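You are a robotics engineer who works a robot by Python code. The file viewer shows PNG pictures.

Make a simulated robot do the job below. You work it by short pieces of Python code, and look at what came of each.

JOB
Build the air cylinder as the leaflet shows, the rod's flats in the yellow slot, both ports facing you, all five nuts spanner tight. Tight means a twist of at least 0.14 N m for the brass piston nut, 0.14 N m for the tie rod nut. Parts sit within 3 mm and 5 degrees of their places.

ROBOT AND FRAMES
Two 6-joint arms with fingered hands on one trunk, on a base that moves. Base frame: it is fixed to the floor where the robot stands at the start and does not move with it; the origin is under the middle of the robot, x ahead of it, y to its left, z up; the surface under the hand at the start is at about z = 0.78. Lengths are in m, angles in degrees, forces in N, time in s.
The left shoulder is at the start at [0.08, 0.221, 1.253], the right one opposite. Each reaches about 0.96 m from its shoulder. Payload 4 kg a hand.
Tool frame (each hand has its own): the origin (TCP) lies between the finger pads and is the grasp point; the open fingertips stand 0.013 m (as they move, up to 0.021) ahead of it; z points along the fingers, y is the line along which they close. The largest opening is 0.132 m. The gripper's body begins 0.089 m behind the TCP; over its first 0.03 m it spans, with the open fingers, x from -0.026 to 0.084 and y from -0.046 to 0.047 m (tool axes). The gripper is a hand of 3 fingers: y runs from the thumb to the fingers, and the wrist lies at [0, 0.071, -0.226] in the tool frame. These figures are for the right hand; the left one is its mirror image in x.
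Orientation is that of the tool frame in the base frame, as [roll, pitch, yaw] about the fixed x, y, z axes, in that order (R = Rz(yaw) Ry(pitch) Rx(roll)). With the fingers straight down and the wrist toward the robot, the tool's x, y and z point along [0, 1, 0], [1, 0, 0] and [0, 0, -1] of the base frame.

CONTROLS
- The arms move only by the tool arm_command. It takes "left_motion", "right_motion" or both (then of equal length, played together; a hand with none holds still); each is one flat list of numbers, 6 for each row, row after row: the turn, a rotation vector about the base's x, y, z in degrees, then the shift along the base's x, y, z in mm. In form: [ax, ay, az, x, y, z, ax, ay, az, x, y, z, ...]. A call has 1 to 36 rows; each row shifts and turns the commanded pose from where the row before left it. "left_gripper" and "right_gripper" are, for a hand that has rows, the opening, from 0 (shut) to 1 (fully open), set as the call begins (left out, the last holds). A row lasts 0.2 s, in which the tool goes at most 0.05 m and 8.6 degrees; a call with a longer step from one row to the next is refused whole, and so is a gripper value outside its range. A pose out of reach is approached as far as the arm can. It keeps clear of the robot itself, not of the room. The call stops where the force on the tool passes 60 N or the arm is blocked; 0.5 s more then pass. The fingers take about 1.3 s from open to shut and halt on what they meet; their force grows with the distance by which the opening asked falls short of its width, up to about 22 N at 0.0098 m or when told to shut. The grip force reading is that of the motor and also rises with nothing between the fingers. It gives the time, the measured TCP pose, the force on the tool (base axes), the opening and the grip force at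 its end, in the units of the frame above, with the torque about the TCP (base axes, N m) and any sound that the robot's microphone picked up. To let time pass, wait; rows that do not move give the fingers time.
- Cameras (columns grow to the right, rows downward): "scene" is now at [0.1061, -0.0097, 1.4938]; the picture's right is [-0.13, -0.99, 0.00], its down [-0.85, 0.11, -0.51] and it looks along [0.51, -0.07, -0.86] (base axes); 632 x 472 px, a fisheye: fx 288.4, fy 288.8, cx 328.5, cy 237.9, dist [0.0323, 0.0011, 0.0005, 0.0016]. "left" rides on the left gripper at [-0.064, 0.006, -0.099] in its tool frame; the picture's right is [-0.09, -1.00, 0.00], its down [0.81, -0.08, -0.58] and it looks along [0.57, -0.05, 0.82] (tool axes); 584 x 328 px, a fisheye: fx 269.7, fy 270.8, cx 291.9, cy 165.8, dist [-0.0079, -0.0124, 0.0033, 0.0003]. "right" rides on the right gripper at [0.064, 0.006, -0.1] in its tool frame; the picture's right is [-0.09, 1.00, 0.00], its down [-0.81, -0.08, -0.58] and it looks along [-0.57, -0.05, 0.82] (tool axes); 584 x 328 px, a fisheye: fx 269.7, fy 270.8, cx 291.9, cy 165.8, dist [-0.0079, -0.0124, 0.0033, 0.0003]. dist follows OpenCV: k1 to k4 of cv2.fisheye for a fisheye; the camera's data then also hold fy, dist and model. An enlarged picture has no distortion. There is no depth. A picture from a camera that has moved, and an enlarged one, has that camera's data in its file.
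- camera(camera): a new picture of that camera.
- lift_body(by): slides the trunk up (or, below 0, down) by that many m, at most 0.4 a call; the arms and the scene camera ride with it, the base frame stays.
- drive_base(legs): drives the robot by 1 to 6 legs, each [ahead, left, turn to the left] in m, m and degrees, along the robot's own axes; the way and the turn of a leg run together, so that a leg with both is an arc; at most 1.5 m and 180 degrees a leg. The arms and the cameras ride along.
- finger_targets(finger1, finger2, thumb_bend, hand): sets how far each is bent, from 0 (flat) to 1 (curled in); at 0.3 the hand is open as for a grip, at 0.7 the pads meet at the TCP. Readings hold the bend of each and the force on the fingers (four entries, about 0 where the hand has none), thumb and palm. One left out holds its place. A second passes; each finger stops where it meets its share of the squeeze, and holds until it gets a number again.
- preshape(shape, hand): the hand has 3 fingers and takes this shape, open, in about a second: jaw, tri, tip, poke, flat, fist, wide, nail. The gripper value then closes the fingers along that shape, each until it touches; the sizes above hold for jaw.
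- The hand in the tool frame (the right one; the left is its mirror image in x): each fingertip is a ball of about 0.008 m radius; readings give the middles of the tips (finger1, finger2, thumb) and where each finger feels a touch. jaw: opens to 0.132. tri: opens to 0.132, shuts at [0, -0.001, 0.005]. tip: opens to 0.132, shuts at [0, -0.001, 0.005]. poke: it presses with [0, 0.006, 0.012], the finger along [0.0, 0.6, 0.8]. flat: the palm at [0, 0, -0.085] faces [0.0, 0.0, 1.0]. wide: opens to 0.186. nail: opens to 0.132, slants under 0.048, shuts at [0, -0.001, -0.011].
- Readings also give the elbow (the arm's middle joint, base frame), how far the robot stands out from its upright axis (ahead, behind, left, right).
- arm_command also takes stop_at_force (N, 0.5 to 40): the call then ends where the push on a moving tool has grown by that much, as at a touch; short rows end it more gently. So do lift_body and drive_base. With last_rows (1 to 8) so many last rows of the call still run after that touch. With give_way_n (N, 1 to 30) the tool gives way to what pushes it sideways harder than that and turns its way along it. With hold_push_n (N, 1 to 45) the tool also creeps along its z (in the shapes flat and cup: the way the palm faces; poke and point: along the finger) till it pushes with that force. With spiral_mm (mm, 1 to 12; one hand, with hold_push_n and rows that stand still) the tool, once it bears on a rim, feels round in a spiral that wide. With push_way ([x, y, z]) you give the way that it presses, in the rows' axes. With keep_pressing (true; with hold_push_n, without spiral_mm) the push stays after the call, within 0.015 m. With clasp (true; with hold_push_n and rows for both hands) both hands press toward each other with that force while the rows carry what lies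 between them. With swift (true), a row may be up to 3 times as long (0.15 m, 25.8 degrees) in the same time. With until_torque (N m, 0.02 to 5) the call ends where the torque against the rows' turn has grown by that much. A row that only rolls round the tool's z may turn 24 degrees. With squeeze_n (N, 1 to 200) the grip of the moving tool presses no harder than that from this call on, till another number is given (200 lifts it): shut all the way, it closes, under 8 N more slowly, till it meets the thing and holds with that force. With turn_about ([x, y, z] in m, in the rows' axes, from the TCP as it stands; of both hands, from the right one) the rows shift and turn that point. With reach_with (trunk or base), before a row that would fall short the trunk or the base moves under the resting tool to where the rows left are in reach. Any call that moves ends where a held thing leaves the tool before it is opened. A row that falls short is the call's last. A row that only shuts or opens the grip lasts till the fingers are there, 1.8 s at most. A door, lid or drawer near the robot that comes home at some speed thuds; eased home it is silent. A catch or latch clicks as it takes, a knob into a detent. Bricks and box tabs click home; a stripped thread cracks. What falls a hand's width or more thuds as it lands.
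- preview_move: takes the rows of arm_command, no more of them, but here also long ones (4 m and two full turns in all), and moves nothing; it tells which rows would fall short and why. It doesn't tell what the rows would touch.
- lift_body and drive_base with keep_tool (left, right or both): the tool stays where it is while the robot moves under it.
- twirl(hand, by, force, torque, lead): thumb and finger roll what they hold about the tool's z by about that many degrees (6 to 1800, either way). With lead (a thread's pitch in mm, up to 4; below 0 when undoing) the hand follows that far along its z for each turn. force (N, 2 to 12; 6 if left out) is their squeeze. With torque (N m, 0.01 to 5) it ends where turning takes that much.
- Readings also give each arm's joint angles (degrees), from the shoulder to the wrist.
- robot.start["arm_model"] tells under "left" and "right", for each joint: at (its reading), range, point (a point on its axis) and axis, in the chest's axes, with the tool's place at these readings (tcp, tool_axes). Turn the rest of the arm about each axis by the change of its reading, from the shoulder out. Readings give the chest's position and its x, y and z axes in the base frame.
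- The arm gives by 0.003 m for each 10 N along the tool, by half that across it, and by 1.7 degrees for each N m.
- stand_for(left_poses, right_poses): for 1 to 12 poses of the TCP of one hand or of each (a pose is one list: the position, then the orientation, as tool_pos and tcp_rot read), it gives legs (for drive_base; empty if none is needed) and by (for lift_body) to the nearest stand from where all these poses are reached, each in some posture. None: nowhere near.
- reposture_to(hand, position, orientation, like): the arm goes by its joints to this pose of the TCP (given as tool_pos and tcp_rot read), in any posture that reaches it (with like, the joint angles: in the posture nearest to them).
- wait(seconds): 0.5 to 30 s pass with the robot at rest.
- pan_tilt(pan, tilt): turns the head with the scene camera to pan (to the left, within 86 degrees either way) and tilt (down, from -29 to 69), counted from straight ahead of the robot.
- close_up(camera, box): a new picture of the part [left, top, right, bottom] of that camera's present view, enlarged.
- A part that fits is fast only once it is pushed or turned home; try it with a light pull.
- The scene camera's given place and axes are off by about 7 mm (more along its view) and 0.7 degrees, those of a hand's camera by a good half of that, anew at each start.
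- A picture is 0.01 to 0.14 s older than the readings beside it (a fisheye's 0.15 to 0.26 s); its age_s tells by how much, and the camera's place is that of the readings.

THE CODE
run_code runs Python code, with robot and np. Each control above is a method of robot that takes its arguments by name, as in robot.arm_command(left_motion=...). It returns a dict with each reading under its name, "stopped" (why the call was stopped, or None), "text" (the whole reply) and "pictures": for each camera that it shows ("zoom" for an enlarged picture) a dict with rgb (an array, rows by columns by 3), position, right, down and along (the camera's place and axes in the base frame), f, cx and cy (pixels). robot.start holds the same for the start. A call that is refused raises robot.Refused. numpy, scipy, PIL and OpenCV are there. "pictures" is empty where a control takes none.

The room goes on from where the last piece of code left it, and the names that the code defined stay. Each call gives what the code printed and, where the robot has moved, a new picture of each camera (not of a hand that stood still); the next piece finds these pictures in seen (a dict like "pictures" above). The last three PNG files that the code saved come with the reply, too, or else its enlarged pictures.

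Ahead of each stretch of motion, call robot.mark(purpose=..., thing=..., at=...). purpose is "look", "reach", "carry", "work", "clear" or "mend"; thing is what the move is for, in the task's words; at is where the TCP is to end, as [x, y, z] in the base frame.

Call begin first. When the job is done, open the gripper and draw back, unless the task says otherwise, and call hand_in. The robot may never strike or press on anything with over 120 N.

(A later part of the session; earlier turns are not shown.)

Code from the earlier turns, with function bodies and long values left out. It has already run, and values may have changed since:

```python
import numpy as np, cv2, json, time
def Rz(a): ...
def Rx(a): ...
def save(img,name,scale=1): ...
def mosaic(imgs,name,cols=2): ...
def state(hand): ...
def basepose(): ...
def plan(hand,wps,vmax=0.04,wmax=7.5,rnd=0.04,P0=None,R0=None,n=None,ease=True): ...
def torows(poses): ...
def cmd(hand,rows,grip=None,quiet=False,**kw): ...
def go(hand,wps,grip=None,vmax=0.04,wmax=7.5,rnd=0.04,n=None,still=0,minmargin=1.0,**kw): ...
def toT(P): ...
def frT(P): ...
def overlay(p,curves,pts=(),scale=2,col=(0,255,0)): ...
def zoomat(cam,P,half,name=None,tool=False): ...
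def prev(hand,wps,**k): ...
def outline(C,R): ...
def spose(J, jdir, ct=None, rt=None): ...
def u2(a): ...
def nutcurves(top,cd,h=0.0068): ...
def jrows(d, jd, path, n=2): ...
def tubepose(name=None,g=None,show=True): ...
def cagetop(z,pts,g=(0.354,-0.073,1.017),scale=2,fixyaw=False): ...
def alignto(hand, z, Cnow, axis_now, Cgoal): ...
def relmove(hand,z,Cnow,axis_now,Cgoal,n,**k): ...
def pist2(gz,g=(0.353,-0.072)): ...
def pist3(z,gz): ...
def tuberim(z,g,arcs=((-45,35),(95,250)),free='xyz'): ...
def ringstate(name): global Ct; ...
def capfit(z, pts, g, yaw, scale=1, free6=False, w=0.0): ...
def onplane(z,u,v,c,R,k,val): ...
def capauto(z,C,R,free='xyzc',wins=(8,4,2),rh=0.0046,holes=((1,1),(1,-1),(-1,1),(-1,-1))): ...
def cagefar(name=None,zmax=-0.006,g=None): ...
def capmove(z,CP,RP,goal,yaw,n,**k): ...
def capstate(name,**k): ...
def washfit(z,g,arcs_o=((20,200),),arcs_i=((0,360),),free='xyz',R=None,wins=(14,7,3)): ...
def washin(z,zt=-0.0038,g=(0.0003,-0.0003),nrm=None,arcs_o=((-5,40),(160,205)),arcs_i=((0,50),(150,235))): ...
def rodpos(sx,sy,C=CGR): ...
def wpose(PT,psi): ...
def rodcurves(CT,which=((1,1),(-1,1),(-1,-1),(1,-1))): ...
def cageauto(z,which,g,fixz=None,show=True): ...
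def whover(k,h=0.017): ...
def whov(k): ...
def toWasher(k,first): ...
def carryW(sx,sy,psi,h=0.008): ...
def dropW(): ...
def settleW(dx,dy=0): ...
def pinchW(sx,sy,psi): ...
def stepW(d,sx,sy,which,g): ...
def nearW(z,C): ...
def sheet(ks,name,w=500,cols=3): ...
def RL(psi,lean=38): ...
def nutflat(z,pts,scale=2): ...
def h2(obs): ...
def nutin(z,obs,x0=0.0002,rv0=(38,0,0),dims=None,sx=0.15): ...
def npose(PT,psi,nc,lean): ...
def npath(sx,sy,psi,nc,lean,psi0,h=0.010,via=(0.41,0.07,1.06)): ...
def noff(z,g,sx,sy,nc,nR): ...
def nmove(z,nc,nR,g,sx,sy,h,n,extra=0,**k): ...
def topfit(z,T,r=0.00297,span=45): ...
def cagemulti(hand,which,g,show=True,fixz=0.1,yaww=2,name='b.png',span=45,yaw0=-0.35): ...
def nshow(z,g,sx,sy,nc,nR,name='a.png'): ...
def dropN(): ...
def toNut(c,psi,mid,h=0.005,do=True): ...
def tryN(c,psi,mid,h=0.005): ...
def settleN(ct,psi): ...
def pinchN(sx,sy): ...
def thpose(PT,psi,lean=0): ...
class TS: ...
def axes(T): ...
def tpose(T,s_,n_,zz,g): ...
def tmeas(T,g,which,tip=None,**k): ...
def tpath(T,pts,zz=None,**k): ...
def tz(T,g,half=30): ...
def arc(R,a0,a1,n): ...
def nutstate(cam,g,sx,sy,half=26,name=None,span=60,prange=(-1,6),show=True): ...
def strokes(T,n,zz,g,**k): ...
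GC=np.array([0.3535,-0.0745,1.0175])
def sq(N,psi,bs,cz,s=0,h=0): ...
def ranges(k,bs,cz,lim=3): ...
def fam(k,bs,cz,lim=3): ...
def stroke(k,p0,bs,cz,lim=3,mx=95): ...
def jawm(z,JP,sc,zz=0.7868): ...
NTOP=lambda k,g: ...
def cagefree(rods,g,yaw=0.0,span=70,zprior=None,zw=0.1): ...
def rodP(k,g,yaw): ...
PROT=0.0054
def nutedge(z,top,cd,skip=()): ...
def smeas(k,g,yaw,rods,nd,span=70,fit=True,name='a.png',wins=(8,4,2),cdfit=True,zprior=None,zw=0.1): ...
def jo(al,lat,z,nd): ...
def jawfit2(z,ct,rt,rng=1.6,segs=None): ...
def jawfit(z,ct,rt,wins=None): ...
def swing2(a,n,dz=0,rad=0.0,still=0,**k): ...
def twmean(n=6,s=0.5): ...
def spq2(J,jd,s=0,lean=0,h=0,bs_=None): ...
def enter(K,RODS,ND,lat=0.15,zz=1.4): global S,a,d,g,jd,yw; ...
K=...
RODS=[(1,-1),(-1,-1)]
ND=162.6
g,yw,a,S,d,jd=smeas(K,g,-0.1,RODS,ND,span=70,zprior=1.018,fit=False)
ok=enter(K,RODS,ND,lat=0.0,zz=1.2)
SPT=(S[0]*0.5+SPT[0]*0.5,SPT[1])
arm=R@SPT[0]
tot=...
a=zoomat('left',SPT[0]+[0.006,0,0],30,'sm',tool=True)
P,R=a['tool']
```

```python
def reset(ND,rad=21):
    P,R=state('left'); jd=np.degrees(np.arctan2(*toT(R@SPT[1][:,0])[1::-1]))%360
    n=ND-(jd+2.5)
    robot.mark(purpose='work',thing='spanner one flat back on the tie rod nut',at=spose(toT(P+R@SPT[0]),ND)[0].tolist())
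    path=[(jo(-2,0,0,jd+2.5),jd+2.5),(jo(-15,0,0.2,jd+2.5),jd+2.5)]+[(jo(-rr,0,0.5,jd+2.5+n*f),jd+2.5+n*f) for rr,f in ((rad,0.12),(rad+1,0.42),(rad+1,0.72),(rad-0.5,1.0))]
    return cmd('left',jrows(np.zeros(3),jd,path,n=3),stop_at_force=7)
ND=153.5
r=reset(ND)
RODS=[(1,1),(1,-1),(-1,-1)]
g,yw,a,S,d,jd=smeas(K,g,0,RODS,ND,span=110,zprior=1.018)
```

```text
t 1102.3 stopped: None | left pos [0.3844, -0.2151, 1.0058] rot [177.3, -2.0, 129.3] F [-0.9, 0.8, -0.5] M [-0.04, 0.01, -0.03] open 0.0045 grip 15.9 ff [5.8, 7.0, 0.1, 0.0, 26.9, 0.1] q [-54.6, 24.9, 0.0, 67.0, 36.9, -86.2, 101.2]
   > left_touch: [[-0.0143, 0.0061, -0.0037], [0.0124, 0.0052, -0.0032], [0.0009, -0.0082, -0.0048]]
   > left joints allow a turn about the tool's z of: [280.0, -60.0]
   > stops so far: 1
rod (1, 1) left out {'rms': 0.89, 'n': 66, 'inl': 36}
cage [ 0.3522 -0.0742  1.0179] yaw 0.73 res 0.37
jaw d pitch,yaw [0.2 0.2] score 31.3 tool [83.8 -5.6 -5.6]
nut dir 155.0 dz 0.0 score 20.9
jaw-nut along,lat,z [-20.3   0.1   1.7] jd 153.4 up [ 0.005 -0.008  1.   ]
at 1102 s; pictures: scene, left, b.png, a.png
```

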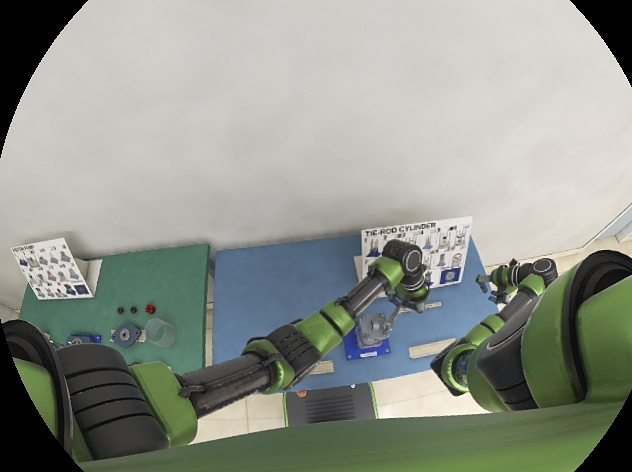

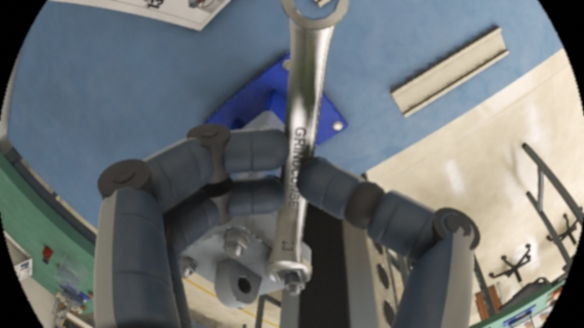

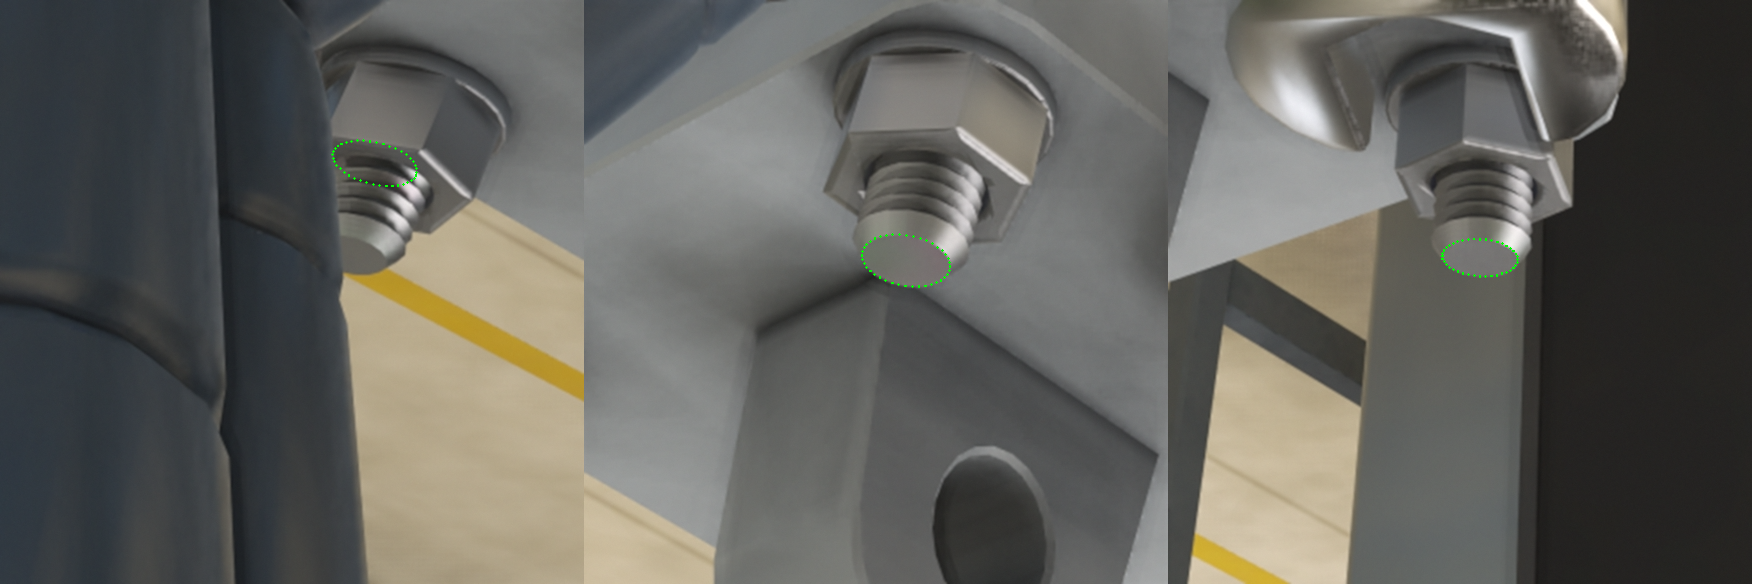

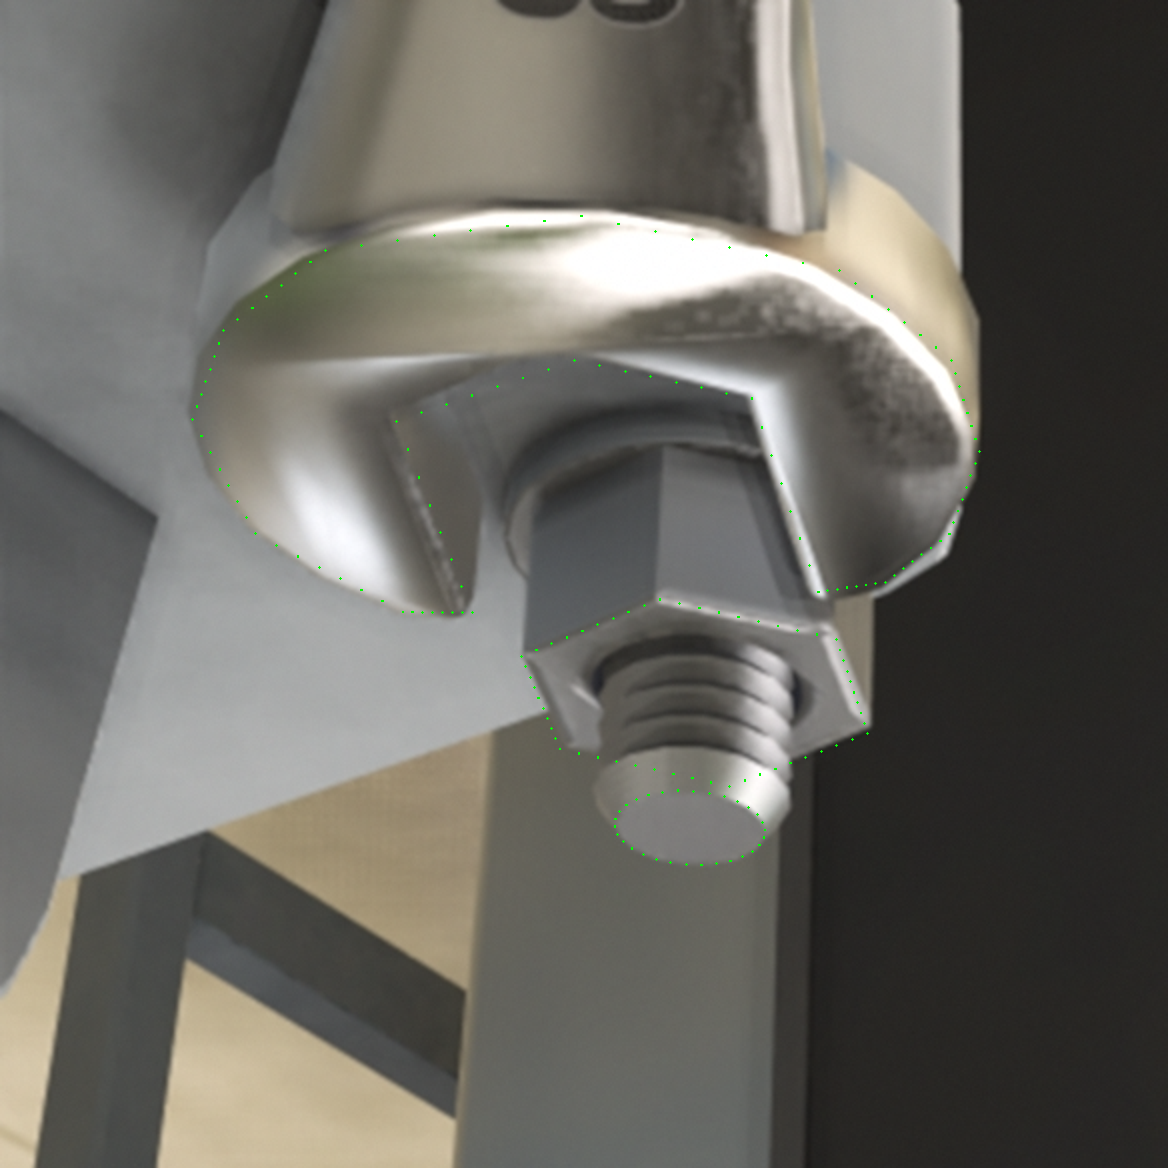

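```python
SPT=S; RODS=[(1,-1),(-1,-1)]; ND=154.3
r=cmd('left',jrows(d,jd,[(jo(-15.5,0.15,1.4,ND),jd+0.5)],n=3),stop_at_force=2.5)
g,yw,a,S,d,jd=smeas(K,g,0.0,RODS,ND,span=70,zprior=1.018,fit=False)
if abs(d@u2(ND+90)-0.0001)<0.00045 and not r['stopped']:
    ok=enter(K,RODS,ND,lat=0.1,zz=1.3); print(ok)
```

```text
t 1103.3 stopped: None | left pos [0.3808, -0.2127, 1.0068] rot [176.9, -1.6, 129.9] F [0.5, 0.0, -0.7] M [-0.04, 0.01, 0.0] open 0.0045 grip 16.3 ff [5.8, 7.1, 0.1, 0.0, 26.9, 0.1] q [-54.9, 23.9, 0.0, 68.8, 36.4, -86.1, 102.1]
   > left_touch: [[-0.0139, 0.0049, -0.0036], [0.0129, 0.0053, -0.0015], [0.0011, -0.0087, -0.0038]]
   > left joints allow a turn about the tool's z of: [280.0, -60.0]
   > stops so far: 1
cage [ 0.3504 -0.0708  1.0187] yaw 0.08 res 0.07
nut dir 154.8 dz 0.0 score 19.6
jaw-nut along,lat,z [-18.5   0.3   2.4] jd 153.9 up [-0.004 -0.007  1.   ]
t 1105.0 stopped: None | left pos [0.3765, -0.2089, 1.0048] rot [176.9, -1.6, 129.9] F [-0.1, 0.2, -1.2] M [0.01, -0.01, 0.02] open 0.0045 grip 15.9 ff [5.8, 7.0, 0.0, 0.0, 27.0, 0.1] q [-55.2, 22.8, 0.0, 70.2, 36.4, -86.1, 102.6]
   > left_touch: [[-0.0145, 0.0044, -0.004], [0.0131, 0.0051, -0.0037], [0.001, -0.0081, -0.0037]]
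   > left joints allow a turn about the tool's z of: [70.0, -60.0]
   > stops so far: 1
cage [ 0.3525 -0.0733  1.0186] yaw 0.04 res 0.06
jaw d pitch,yaw [ 0.04 -0.05] score 29.6 tool [83.8 -5.7 -5.7]
nut dir 153.8 dz -0.15 score 18.2
jaw-nut along,lat,z [-10.5   0.2   0.6] jd 153.9 up [-0.003 -0.007  1.   ]
t 1106.8 stopped: stopped in row 5 (left hand): the force on the tool changed by as much as was asked; the commanded pose now lies on the row's line, as far along as the tool got | left pos [0.3688, -0.2041, 1.0057] rot [176.9, -1.6, 129.9] F [0.2, -1.0, -1.1] M [-0.01, 0.03, 0.07] open 0.0045 grip 16.0 ff [6.1, 6.6, 0.0, 0.1, 27.6, 0.0] q [-55.7, 21.5, 0.0, 72.3, 36.3, -86.5, 103.4]
   > left_touch: [[-0.0142, 0.0052, -0.0041], [0.0133, 0.0048, -0.0026], [0.0013, -0.008, -0.0039]]
   > left joints allow a turn about the tool's z of: [60.0, -60.0]
   > stops so far: 1
   > stopped in row 5 (left hand): the force on the tool changed by as much as was asked; the commanded pose now lies on the row's line, as far along as the tool got
cage [ 0.354  -0.0739  1.019 ] yaw -0.02 res 0.1
jaw d pitch,yaw [ 0.04 -0.12] score 27.1 tool [83.8 -5.8 -5.7]
jaw-nut along,lat,z [-0.8  0.1  1.1] jd 154.0 up [-0.003 -0.008  1.   ]
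True
at 1107 s; pictures: scene, left, c.png, b.png, a.png
```

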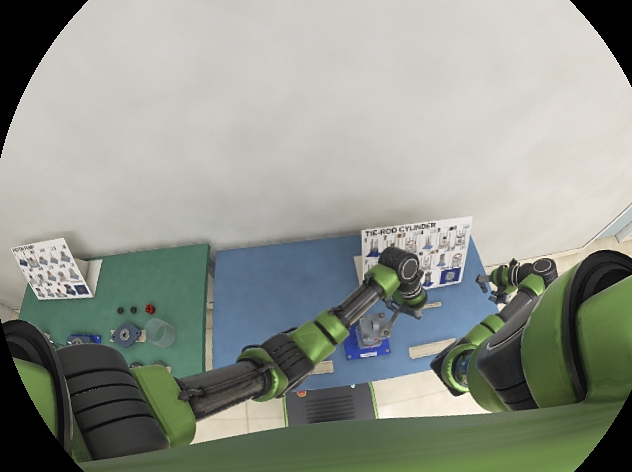

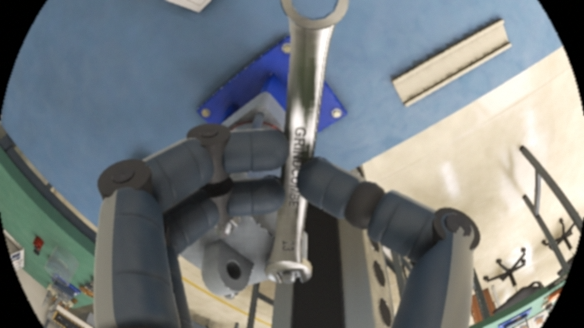

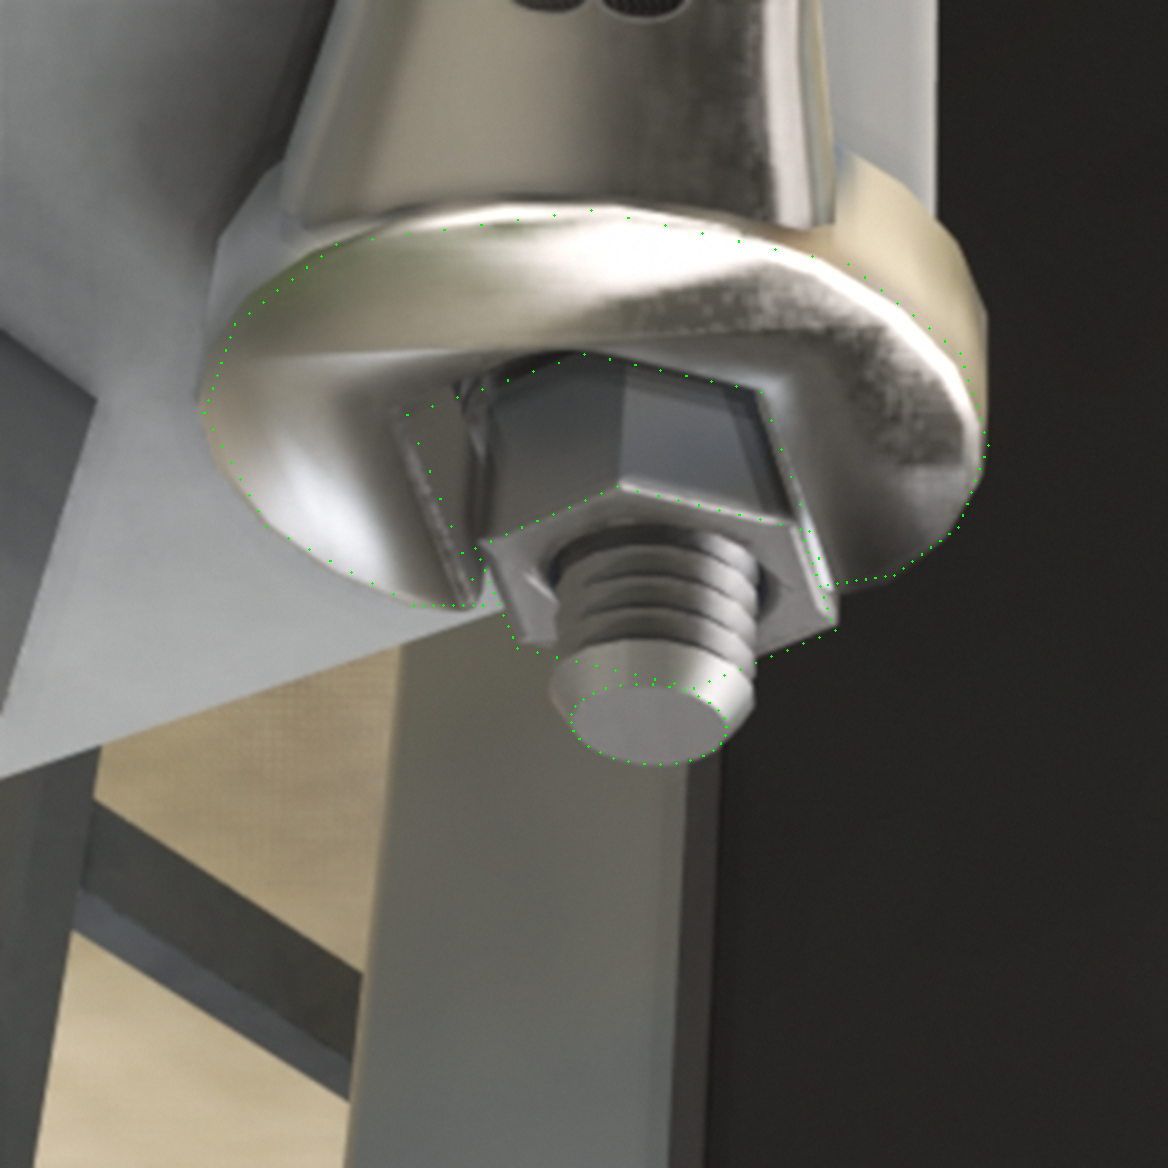

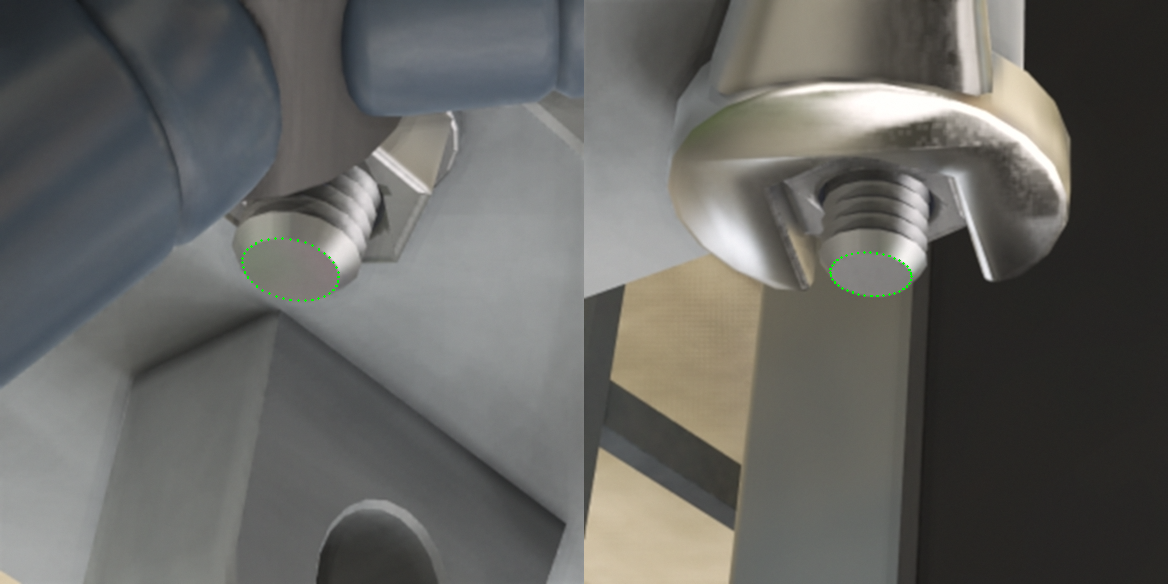

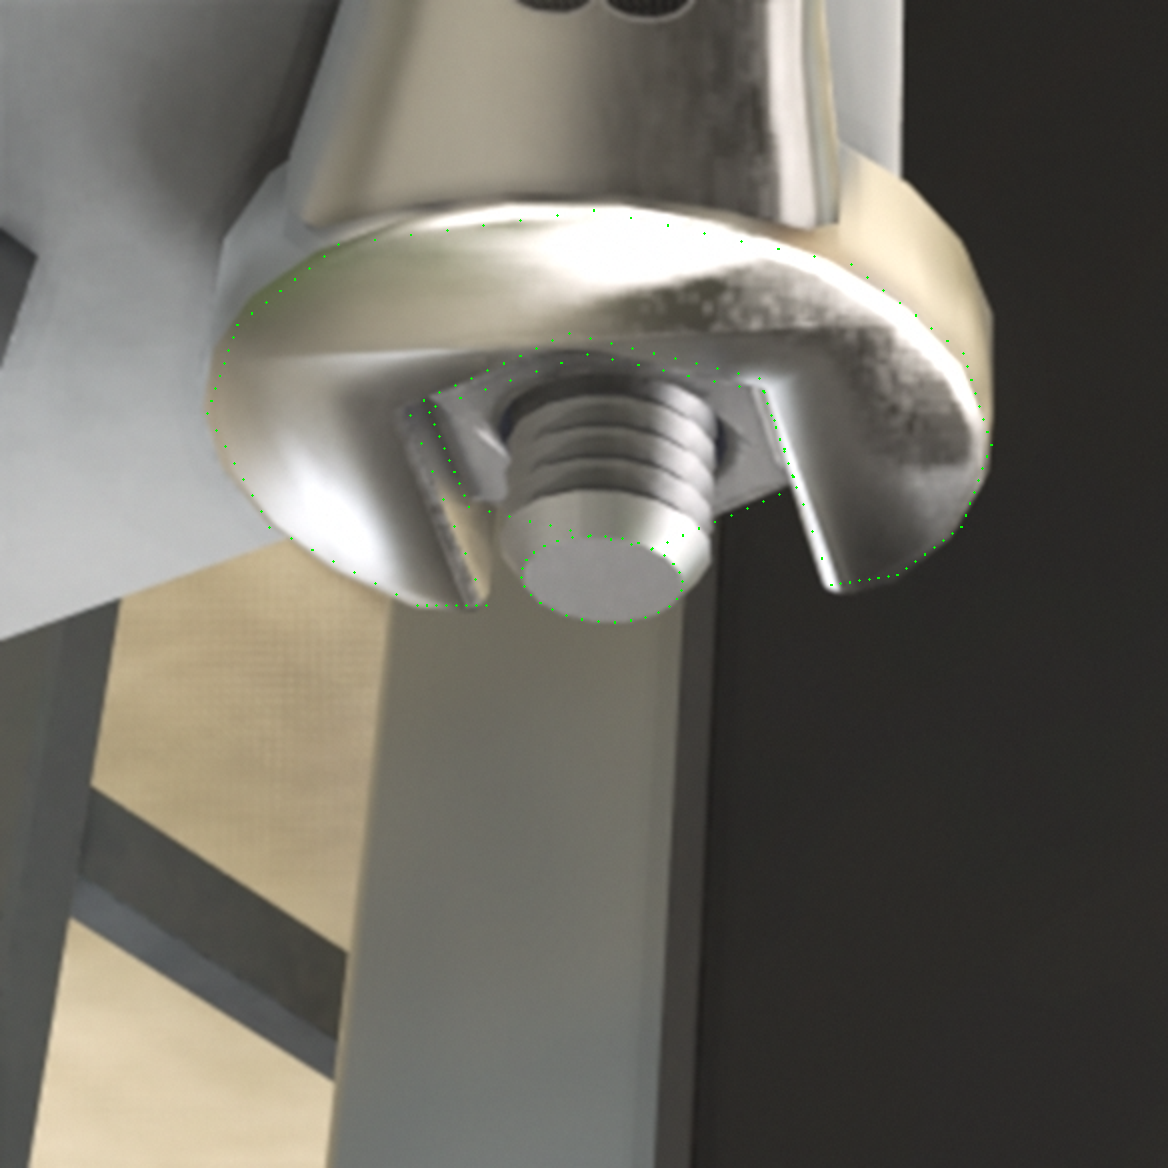

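```python
SPT=S
tot=0
for aa in (24,12,10,8,6,3):
    r,T=swing2(-aa,int(np.ceil(aa/2.7))+(aa<7),rad=-0.5 if tot==0 else 0,stop_at_force=7); tot+=aa; print('total',tot,r['left_joint angles'][5])
    if r['stopped'] or T>0.34: break
Tm=twmean(3)
a=zoomat('left',SPT[0]+[0.006,0,0],30,'sm',tool=True); P,R=a['tool']; S=jawfit2(a,*SPT,rng=2.6); save(overlay(a,outline(P+R@S[0],R@S[1])),'a.png')
```

```text
TWIST 0.214 M 0.11 F along -3.46 F tang 1.23 Fz -1.5
   t 1109.2 jd 130.1 fing -0.994 ff [7.3, 6.3, 0.0, 0.0, 26.8, 0.0] stopped None []
total 24 -96.3
TWIST 0.347 M 0.15 F along -2.0 F tang 2.34 Fz -0.6
   t 1110.8 jd 118.1 fing -0.923 ff [7.7, 6.1, 0.1, 0.0, 26.6, 0.0] stopped None []
total 36 -101.1
MEAN twist 0.269 +- 0.012 (M 0.147, F part 0.122) along -2.2 Fz -1.2 [0.15 0.13 0.16] [0.11 0.12 0.13]
jaw d pitch,yaw [ 0.44 -0.67] score 26.0 tool [83.7 -6.8 -6.3]
at 1112 s; pictures: scene, left, a.png
```

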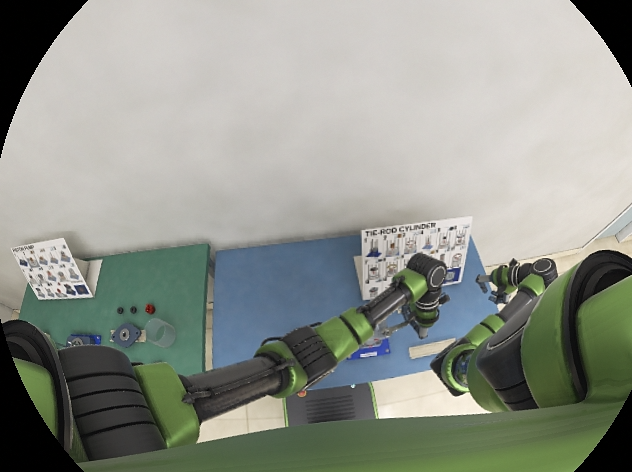

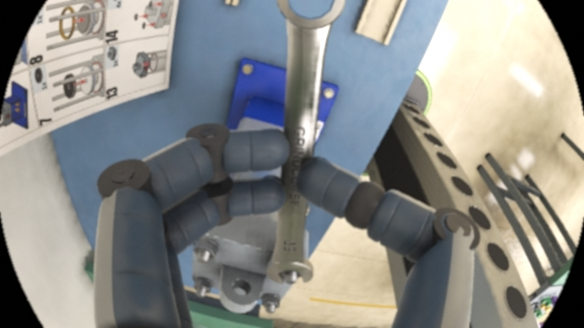

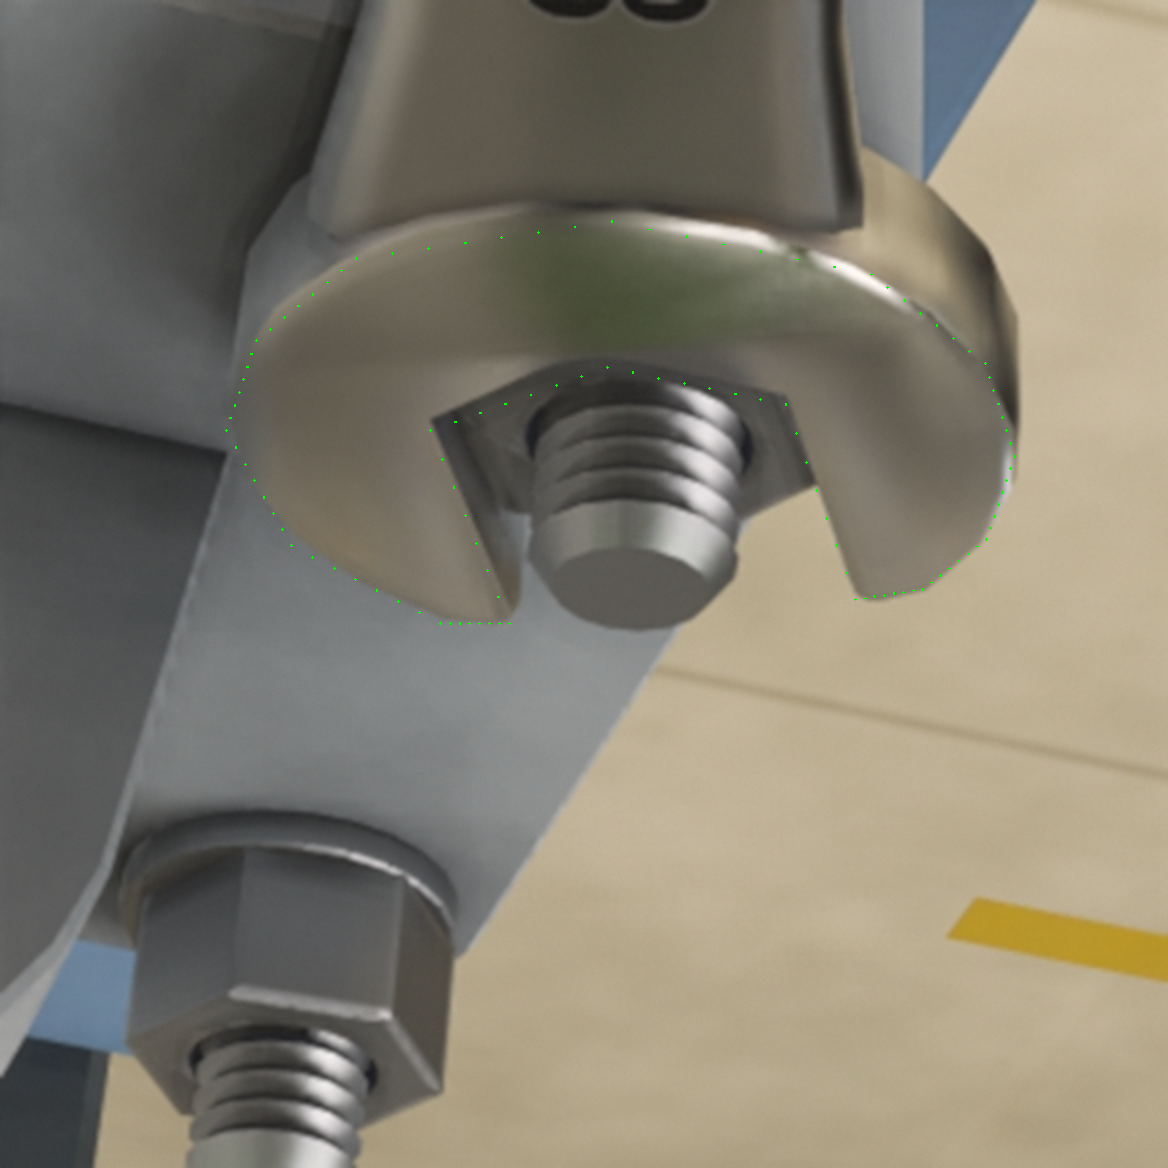

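```python
SPT=S
P,R=state('left'); jd=np.degrees(np.arctan2(*toT(R@SPT[1][:,0])[1::-1]))%360; print(jd)
robot.mark(purpose='clear',thing='spanner off the near-right tie rod nut',at=(P-frT(0.022*u2(jd))).tolist())
rows=jrows(np.zeros(3),jd,[(jo(-1.0,0,0,jd+2.7),jd+2.7),(jo(-13,0,0.3,jd+2.7),jd+2.7),(jo(-22,0,4,jd+2.7),jd+2.7)],n=3)
r=cmd('left',rows,stop_at_force=8)
a=zoomat('left',SPT[0]+[0.006,0,0],30,'sm',tool=True); P,R=a['tool']; SPT=jawfit2(a,*SPT,rng=1.6); save(overlay(a,outline(P+R@SPT[0],R@SPT[1])),'c.png')
g,yw=cagefree([(1,1),(1,-1),(-1,-1),(-1,1)],g,0,span=110,zprior=1.018)
ims=[]
for k,cd in (((1,1),160),((1,-1),116),((-1,-1),121),((-1,1),121)):
    T=frT(rodP(k,g,yw)); z=zoomat('left',T-[0,0,0.006],14); C,rr,i=topfit(z,T,span=40)
    best=max(nutedge(z,C-[0,0,p/1000],cd)+(p,) for p in (5.0,5.6,6.2)); p=best[3]-best[2]
    print(k,'cd',best[1],'protrusion',round(p,2),'score',round(best[0],1),i); ims.append(overlay(z,nutcurves(C-[0,0,p/1000],best[1],h=0.0066)[:12:2],scale=1))
mosaic(ims,'a.png',2)
K=(-1,1); ND=301.0
Wg=spose(rodP(K,GC,0)-[0,0,PROT]+jo(-27,0,5,ND),ND); P0,R0=state('left'); print(toT(P0),toT(Wg[0]))
for L in (20,28,35):
    wps=[(P0+[0,0,0.03],RL(98,L*0.4)),(frT([0.35,-0.13,1.065]),RL(60,L)),(frT([0.345,-0.03,1.065]),RL(0,L)),(frT([0.31,0.045,1.05]),RL(-55,L*0.5)),Wg]
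    print(L,prev('left',wps,vmax=0.02,wmax=7,rnd=0.015))
```

```text
118.84572402832366
t 1114.8 stopped: None | left pos [0.3359, -0.2462, 1.0082] rot [177.2, -2.0, 96.7] F [0.2, 0.1, 0.1] M [-0.04, -0.03, -0.02] open 0.0045 grip 16.4 ff [5.8, 7.0, 0.0, 0.0, 27.0, 0.0] q [-61.0, 33.0, 0.0, 54.4, 35.6, -98.3, 77.5]
   > left_touch: [[-0.0133, 0.0044, -0.0043], [0.012, 0.0057, -0.0043], [0.0013, -0.0078, -0.0045]]
   > left joints allow a turn about the tool's z of: [60.0, -90.0]
   > stops so far: 1
jaw d pitch,yaw [-0.   0.8] score 23.7 tool [83.8 -5.6 -6.3]
cage [ 0.3545 -0.0725  1.0199] yaw -0.35 res 0.85
(1, 1) cd 159.0 protrusion 5.6 score 21.3 {'rms': 0.2, 'n': 85, 'inl': 81}
(1, -1) cd 118.0 protrusion 5.75 score 18.8 {'rms': 0.24, 'n': 89, 'inl': 86}
(-1, -1) cd 122.5 protrusion 5.6 score 17.0 {'rms': 0.25, 'n': 84, 'inl': 80}
(-1, 1) cd 123.0 protrusion 5.45 score 20.6 {'rms': 0.24, 'n': 88, 'inl': 84}
[ 0.3652 -0.2002  1.0082] [0.2848 0.0565 1.0097]
20 ((np.float64(-15.3), np.float64(9.6), array([-72., -16.,   0., 116., -37., -95., -98.])), 28, 'left hand would fall short: row 6, 7, 8, 9, 10, 11, 12, 13, 14, 15, 16, 17, 18, 19, 20, 21, 22, 23, 24, 25 (row 6: joint 5 at its end (1 is at the shoulder); short by 0.0')
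28 ((np.float64(-7.6), np.float64(9.3), array([-72., -16.,   0., 116., -37., -95., -98.])), 29, 'left hand would fall short: row 7, 8, 9, 10, 11, 12, 13, 14, 15, 16, 17, 18, 19, 20, 21, 22, 23, 24 (row 7: joint 5 at its end (1 is at the shoulder); short by 0.006 m an')
35 ((np.float64(-0.0), np.float64(9.4), array([-72., -16.,   0., 116., -37., -95., -98.])), 30, 'every row is in reach')
at 1115 s; pictures: scene, left, c.png, a.png
```

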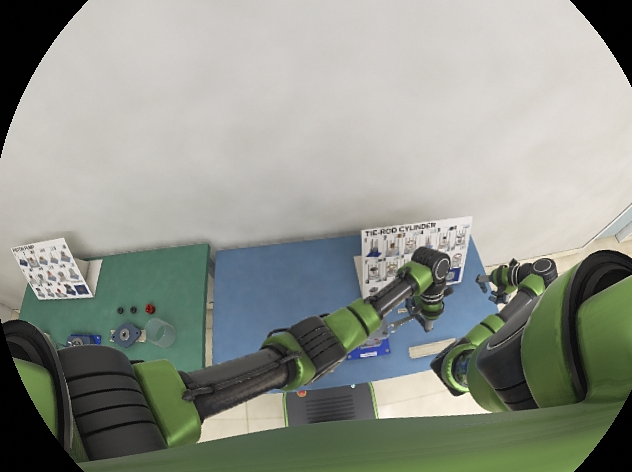

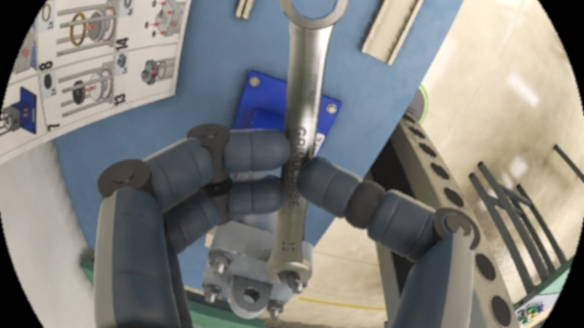

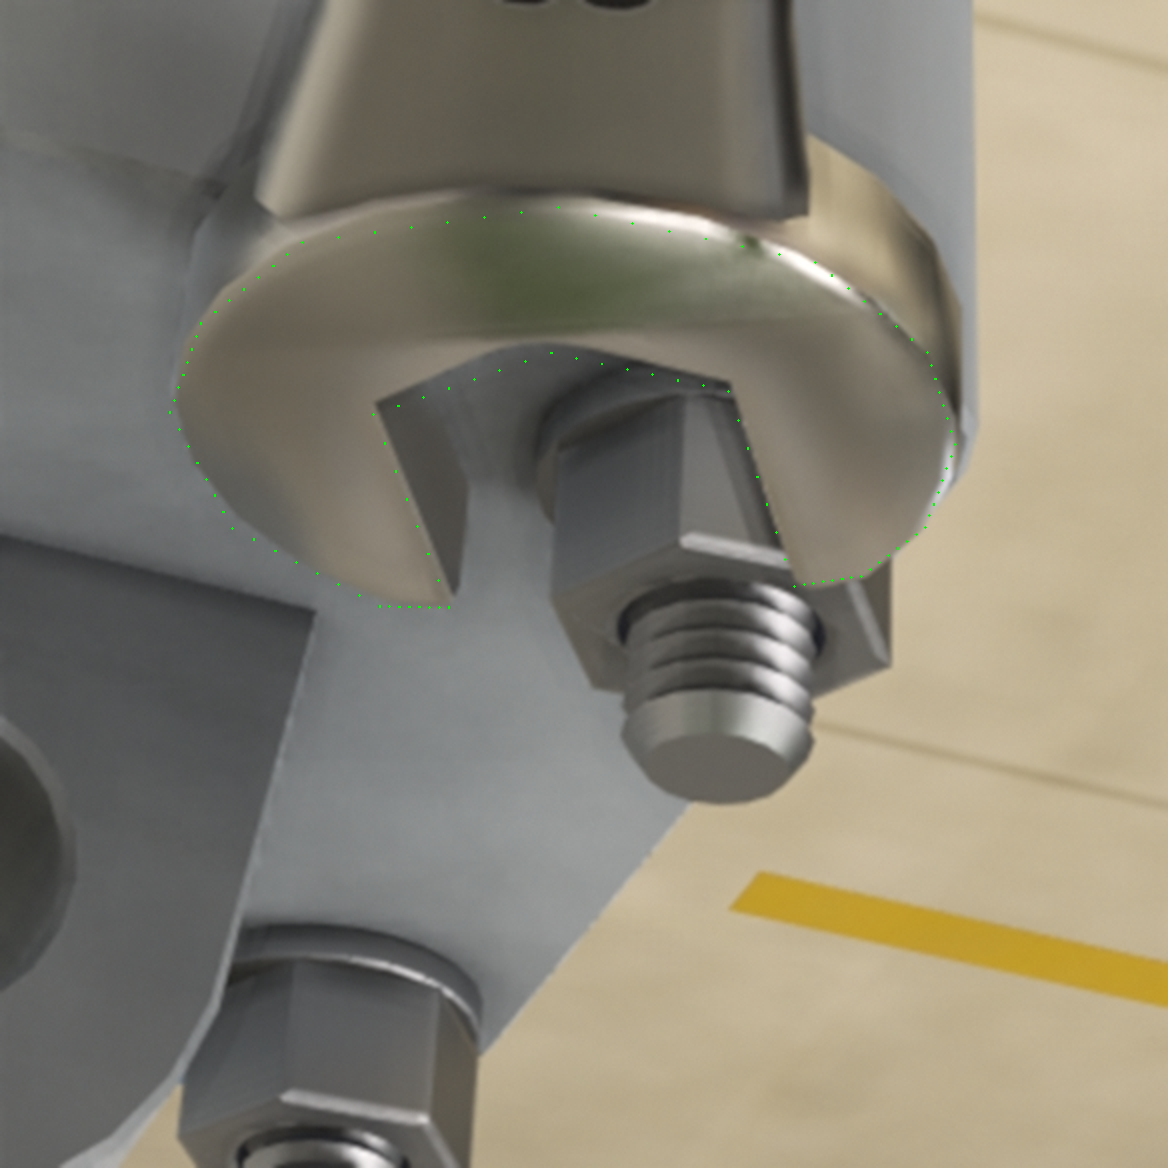

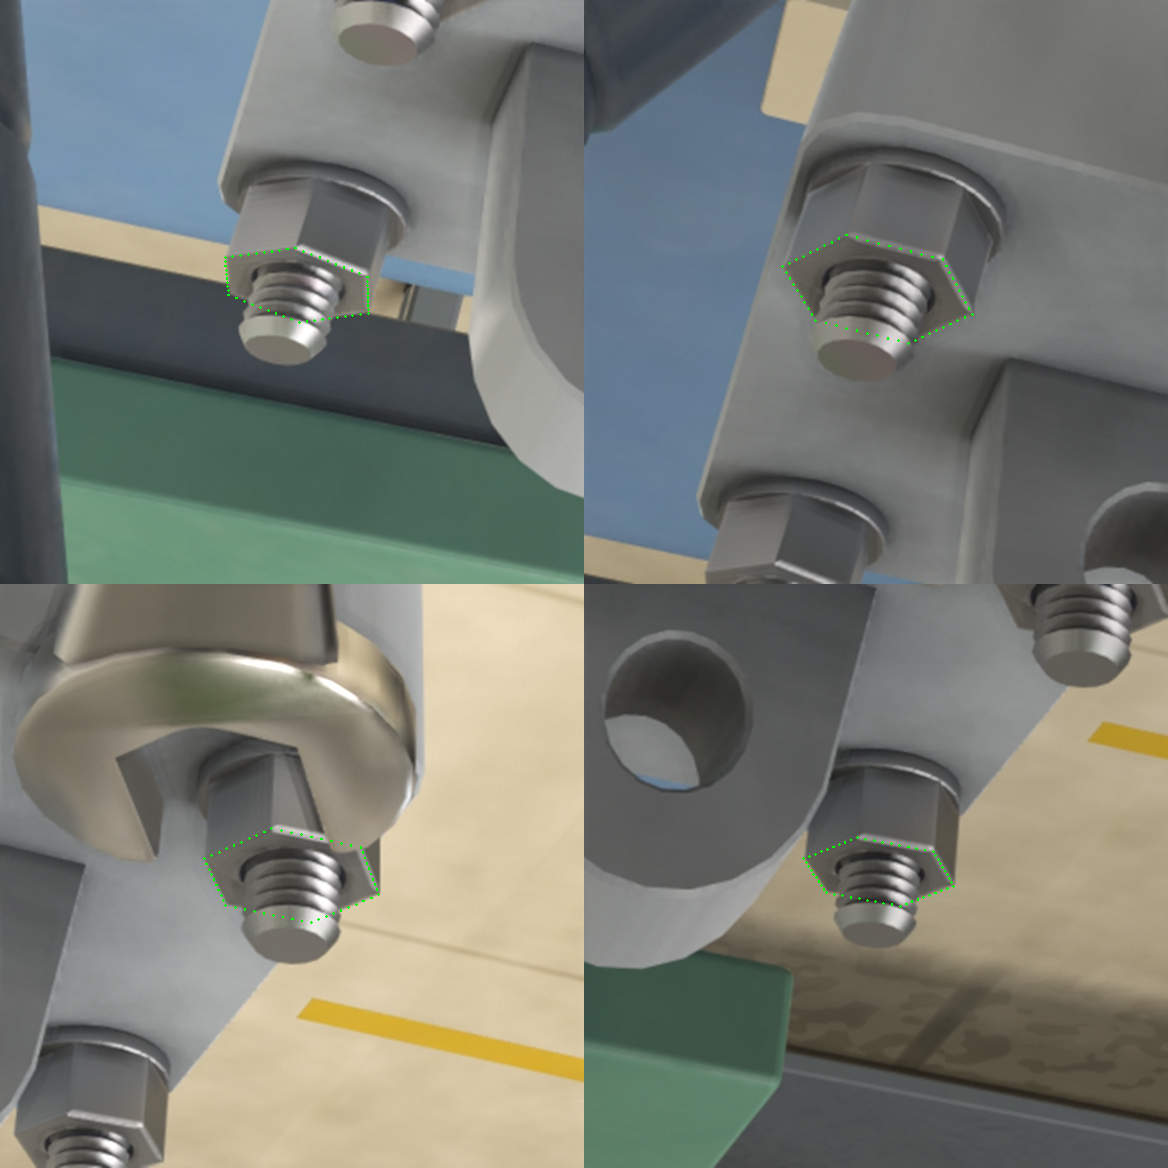

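```python
ND=302.3
Wg=spose(rodP(K,GC,0)-[0,0,PROT]+jo(-28,0,5,ND),ND)
for L in (40,43):
    wps=[(P0+[0,0,0.03],RL(99,L*0.4)),(frT([0.355,-0.14,1.066]),RL(65,L)),(frT([0.345,-0.03,1.066]),RL(-5,L)),(frT([0.305,0.05,1.055]),RL(-58,L*0.55)),(Wg[0]+[0,0,0.014],Wg[1]@Rx(-4)),Wg]
    print(L,prev('left',wps,vmax=0.02,wmax=7,rnd=0.012))
ps=plan('left',wps,vmax=0.02,wmax=7,rnd=0.012)
pts={'jaw':SPT[0],'ring':np.array([-0.067,0,-0.005]),'thk':np.array([0,-0.045,-0.03]),'cam':np.array([-0.064,0.006,-0.099])}
for P,R in ps[::2]+ps[-1:]: print((toT(P)-GC).round(3),{k:((toT(P+R@v)-GC)*1000).round().astype(int).tolist() for k,v in pts.items()})
```

```text
40 ((np.float64(4.2), np.float64(9.6), array([-73., -16.,   0., 116., -38., -97., -97.])), 31, 'every row is in reach')
43 ((np.float64(5.7), np.float64(9.6), array([-73., -16.,   0., 116., -38., -97., -97.])), 32, 'every row is in reach')
[ 0.012 -0.126 -0.009] {'jaw': [-15, -46, 0], 'ring': [28, -191, -7], 'thk': [-33, -138, 18], 'cam': [29, -191, 88]}
[ 0.012 -0.126  0.01 ] {'jaw': [-11, -45, 16], 'ring': [23, -192, 15], 'thk': [-38, -135, 30], 'cam': [9, -192, 108]}
[ 0.01  -0.114  0.026] {'jaw': [-1, -30, 28], 'ring': [10, -181, 32], 'thk': [-43, -115, 37], 'cam': [-20, -177, 122]}
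[ 0.006 -0.094  0.035] {'jaw': [11, -10, 35], 'ring': [-6, -160, 42], 'thk': [-47, -86, 38], 'cam': [-48, -148, 126]}
[ 0.003 -0.075  0.044] {'jaw': [23, 7, 44], 'ring': [-22, -137, 49], 'thk': [-48, -57, 39], 'cam': [-72, -115, 126]}
[ 0.    -0.054  0.048] {'jaw': [38, 21, 49], 'ring': [-38, -109, 52], 'thk': [-45, -26, 40], 'cam': [-87, -75, 125]}
[-0.001 -0.033  0.048] {'jaw': [53, 32, 49], 'ring': [-52, -77, 52], 'thk': [-39, 5, 40], 'cam': [-91, -32, 125]}
[-0.003 -0.011  0.048] {'jaw': [64, 38, 49], 'ring': [-63, -43, 52], 'thk': [-31, 34, 40], 'cam': [-91, 10, 125]}
[-0.005  0.01   0.048] {'jaw': [72, 42, 49], 'ring': [-70, -6, 52], 'thk': [-21, 61, 40], 'cam': [-85, 52, 125]}
[-0.007  0.031  0.048] {'jaw': [76, 45, 49], 'ring': [-74, 31, 52], 'thk': [-10, 85, 40], 'cam': [-75, 91, 125]}
[-0.012  0.052  0.047] {'jaw': [72, 46, 50], 'ring': [-78, 67, 50], 'thk': [-3, 105, 40], 'cam': [-66, 123, 125]}
[-0.022  0.071  0.045] {'jaw': [58, 47, 50], 'ring': [-83, 100, 46], 'thk': [-1, 121, 42], 'cam': [-63, 147, 126]}
[-0.032  0.091  0.042] {'jaw': [41, 49, 48], 'ring': [-85, 132, 44], 'thk': [0, 135, 44], 'cam': [-59, 168, 127]}
[-0.041  0.11   0.039] {'jaw': [20, 53, 45], 'ring': [-84, 162, 42], 'thk': [-1, 146, 46], 'cam': [-55, 186, 129]}
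[-0.052  0.125  0.032] {'jaw': [-5, 56, 37], 'ring': [-84, 185, 37], 'thk': [-6, 152, 44], 'cam': [-58, 197, 127]}
[-0.066  0.129  0.014] {'jaw': [-31, 53, 21], 'ring': [-88, 193, 18], 'thk': [-19, 147, 35], 'cam': [-76, 196, 111]}
[-0.072  0.131 -0.008] {'jaw': [-43, 52, 0], 'ring': [-90, 195, -4], 'thk': [-27, 144, 20], 'cam': [-91, 194, 90]}
[-0.072  0.131 -0.008] {'jaw': [-43, 52, 0], 'ring': [-90, 195, -4], 'thk': [-27, 144, 20], 'cam': [-91, 194, 90]}
at 1115 s; pictures: scene
```

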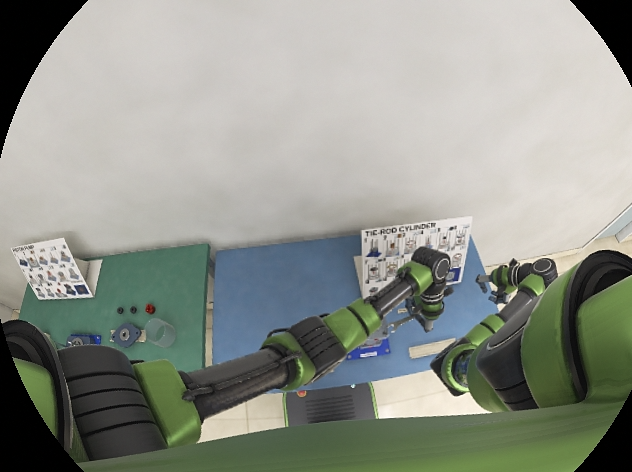

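```python
L=42
wps=[(P0+[0,0,0.036],RL(99,L*0.45)),(frT([0.355,-0.14,1.068]),RL(65,L)),(frT([0.345,-0.03,1.066]),RL(-5,L)),(frT([0.305,0.05,1.055]),RL(-58,L*0.55)),(Wg[0]+[0,0,0.014],Wg[1]@Rx(-4)),Wg]
o=prev('left',wps,vmax=0.02,wmax=7,rnd=0.012); print(o)
if o[2].startswith('every') and o[0][0]>2:
    robot.mark(purpose='carry',thing='spanner to the near-left tie rod nut',at=Wg[0].tolist())
    r=go('left',wps,vmax=0.02,wmax=7,rnd=0.012)
    RODS=[(1,1),(-1,1),(-1,-1)]
    g,yw,a,S,d,jd=smeas(K,GC,0,RODS,ND,span=120,zprior=1.018)
```

```text
((np.float64(5.3), np.float64(9.5), array([-73., -16.,   0., 116., -38., -97., -97.])), 32, 'every row is in reach')
t 1122.1 stopped: None | left pos [0.2852, 0.018, 1.0096] rot [176.9, -1.0, -81.7] F [0.3, 0.2, -0.9] M [0.03, 0.03, 0.02] open 0.0043 grip 16.5 ff [6.3, 6.7, 0.0, 0.0, 13.5, 0.0] q [-73.7, -15.6, 0.0, 116.0, -37.3, -97.0, -96.5]
   > left_touch: [[-0.0147, 0.0047, -0.004], [0.0138, 0.0053, -0.003], [0.0005, -0.0091, -0.0033]]
   > left joints allow a turn about the tool's z of: [70.0, -20.0]
   > stops so far: 1
cage [ 0.3545 -0.0755  1.0186] yaw -0.22 res 0.46
jaw d pitch,yaw [-1.28 -0.15] score 26.8 tool [83.8 -5.8 -4.4]
nut dir 303.3 dz -0.15 score 18.4
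jaw-nut along,lat,z [-27.3  -3.1   3.6] jd 302.3 up [ 0.013 -0.021  1.   ]
at 1122 s; pictures: scene, left, b.png, a.png
```

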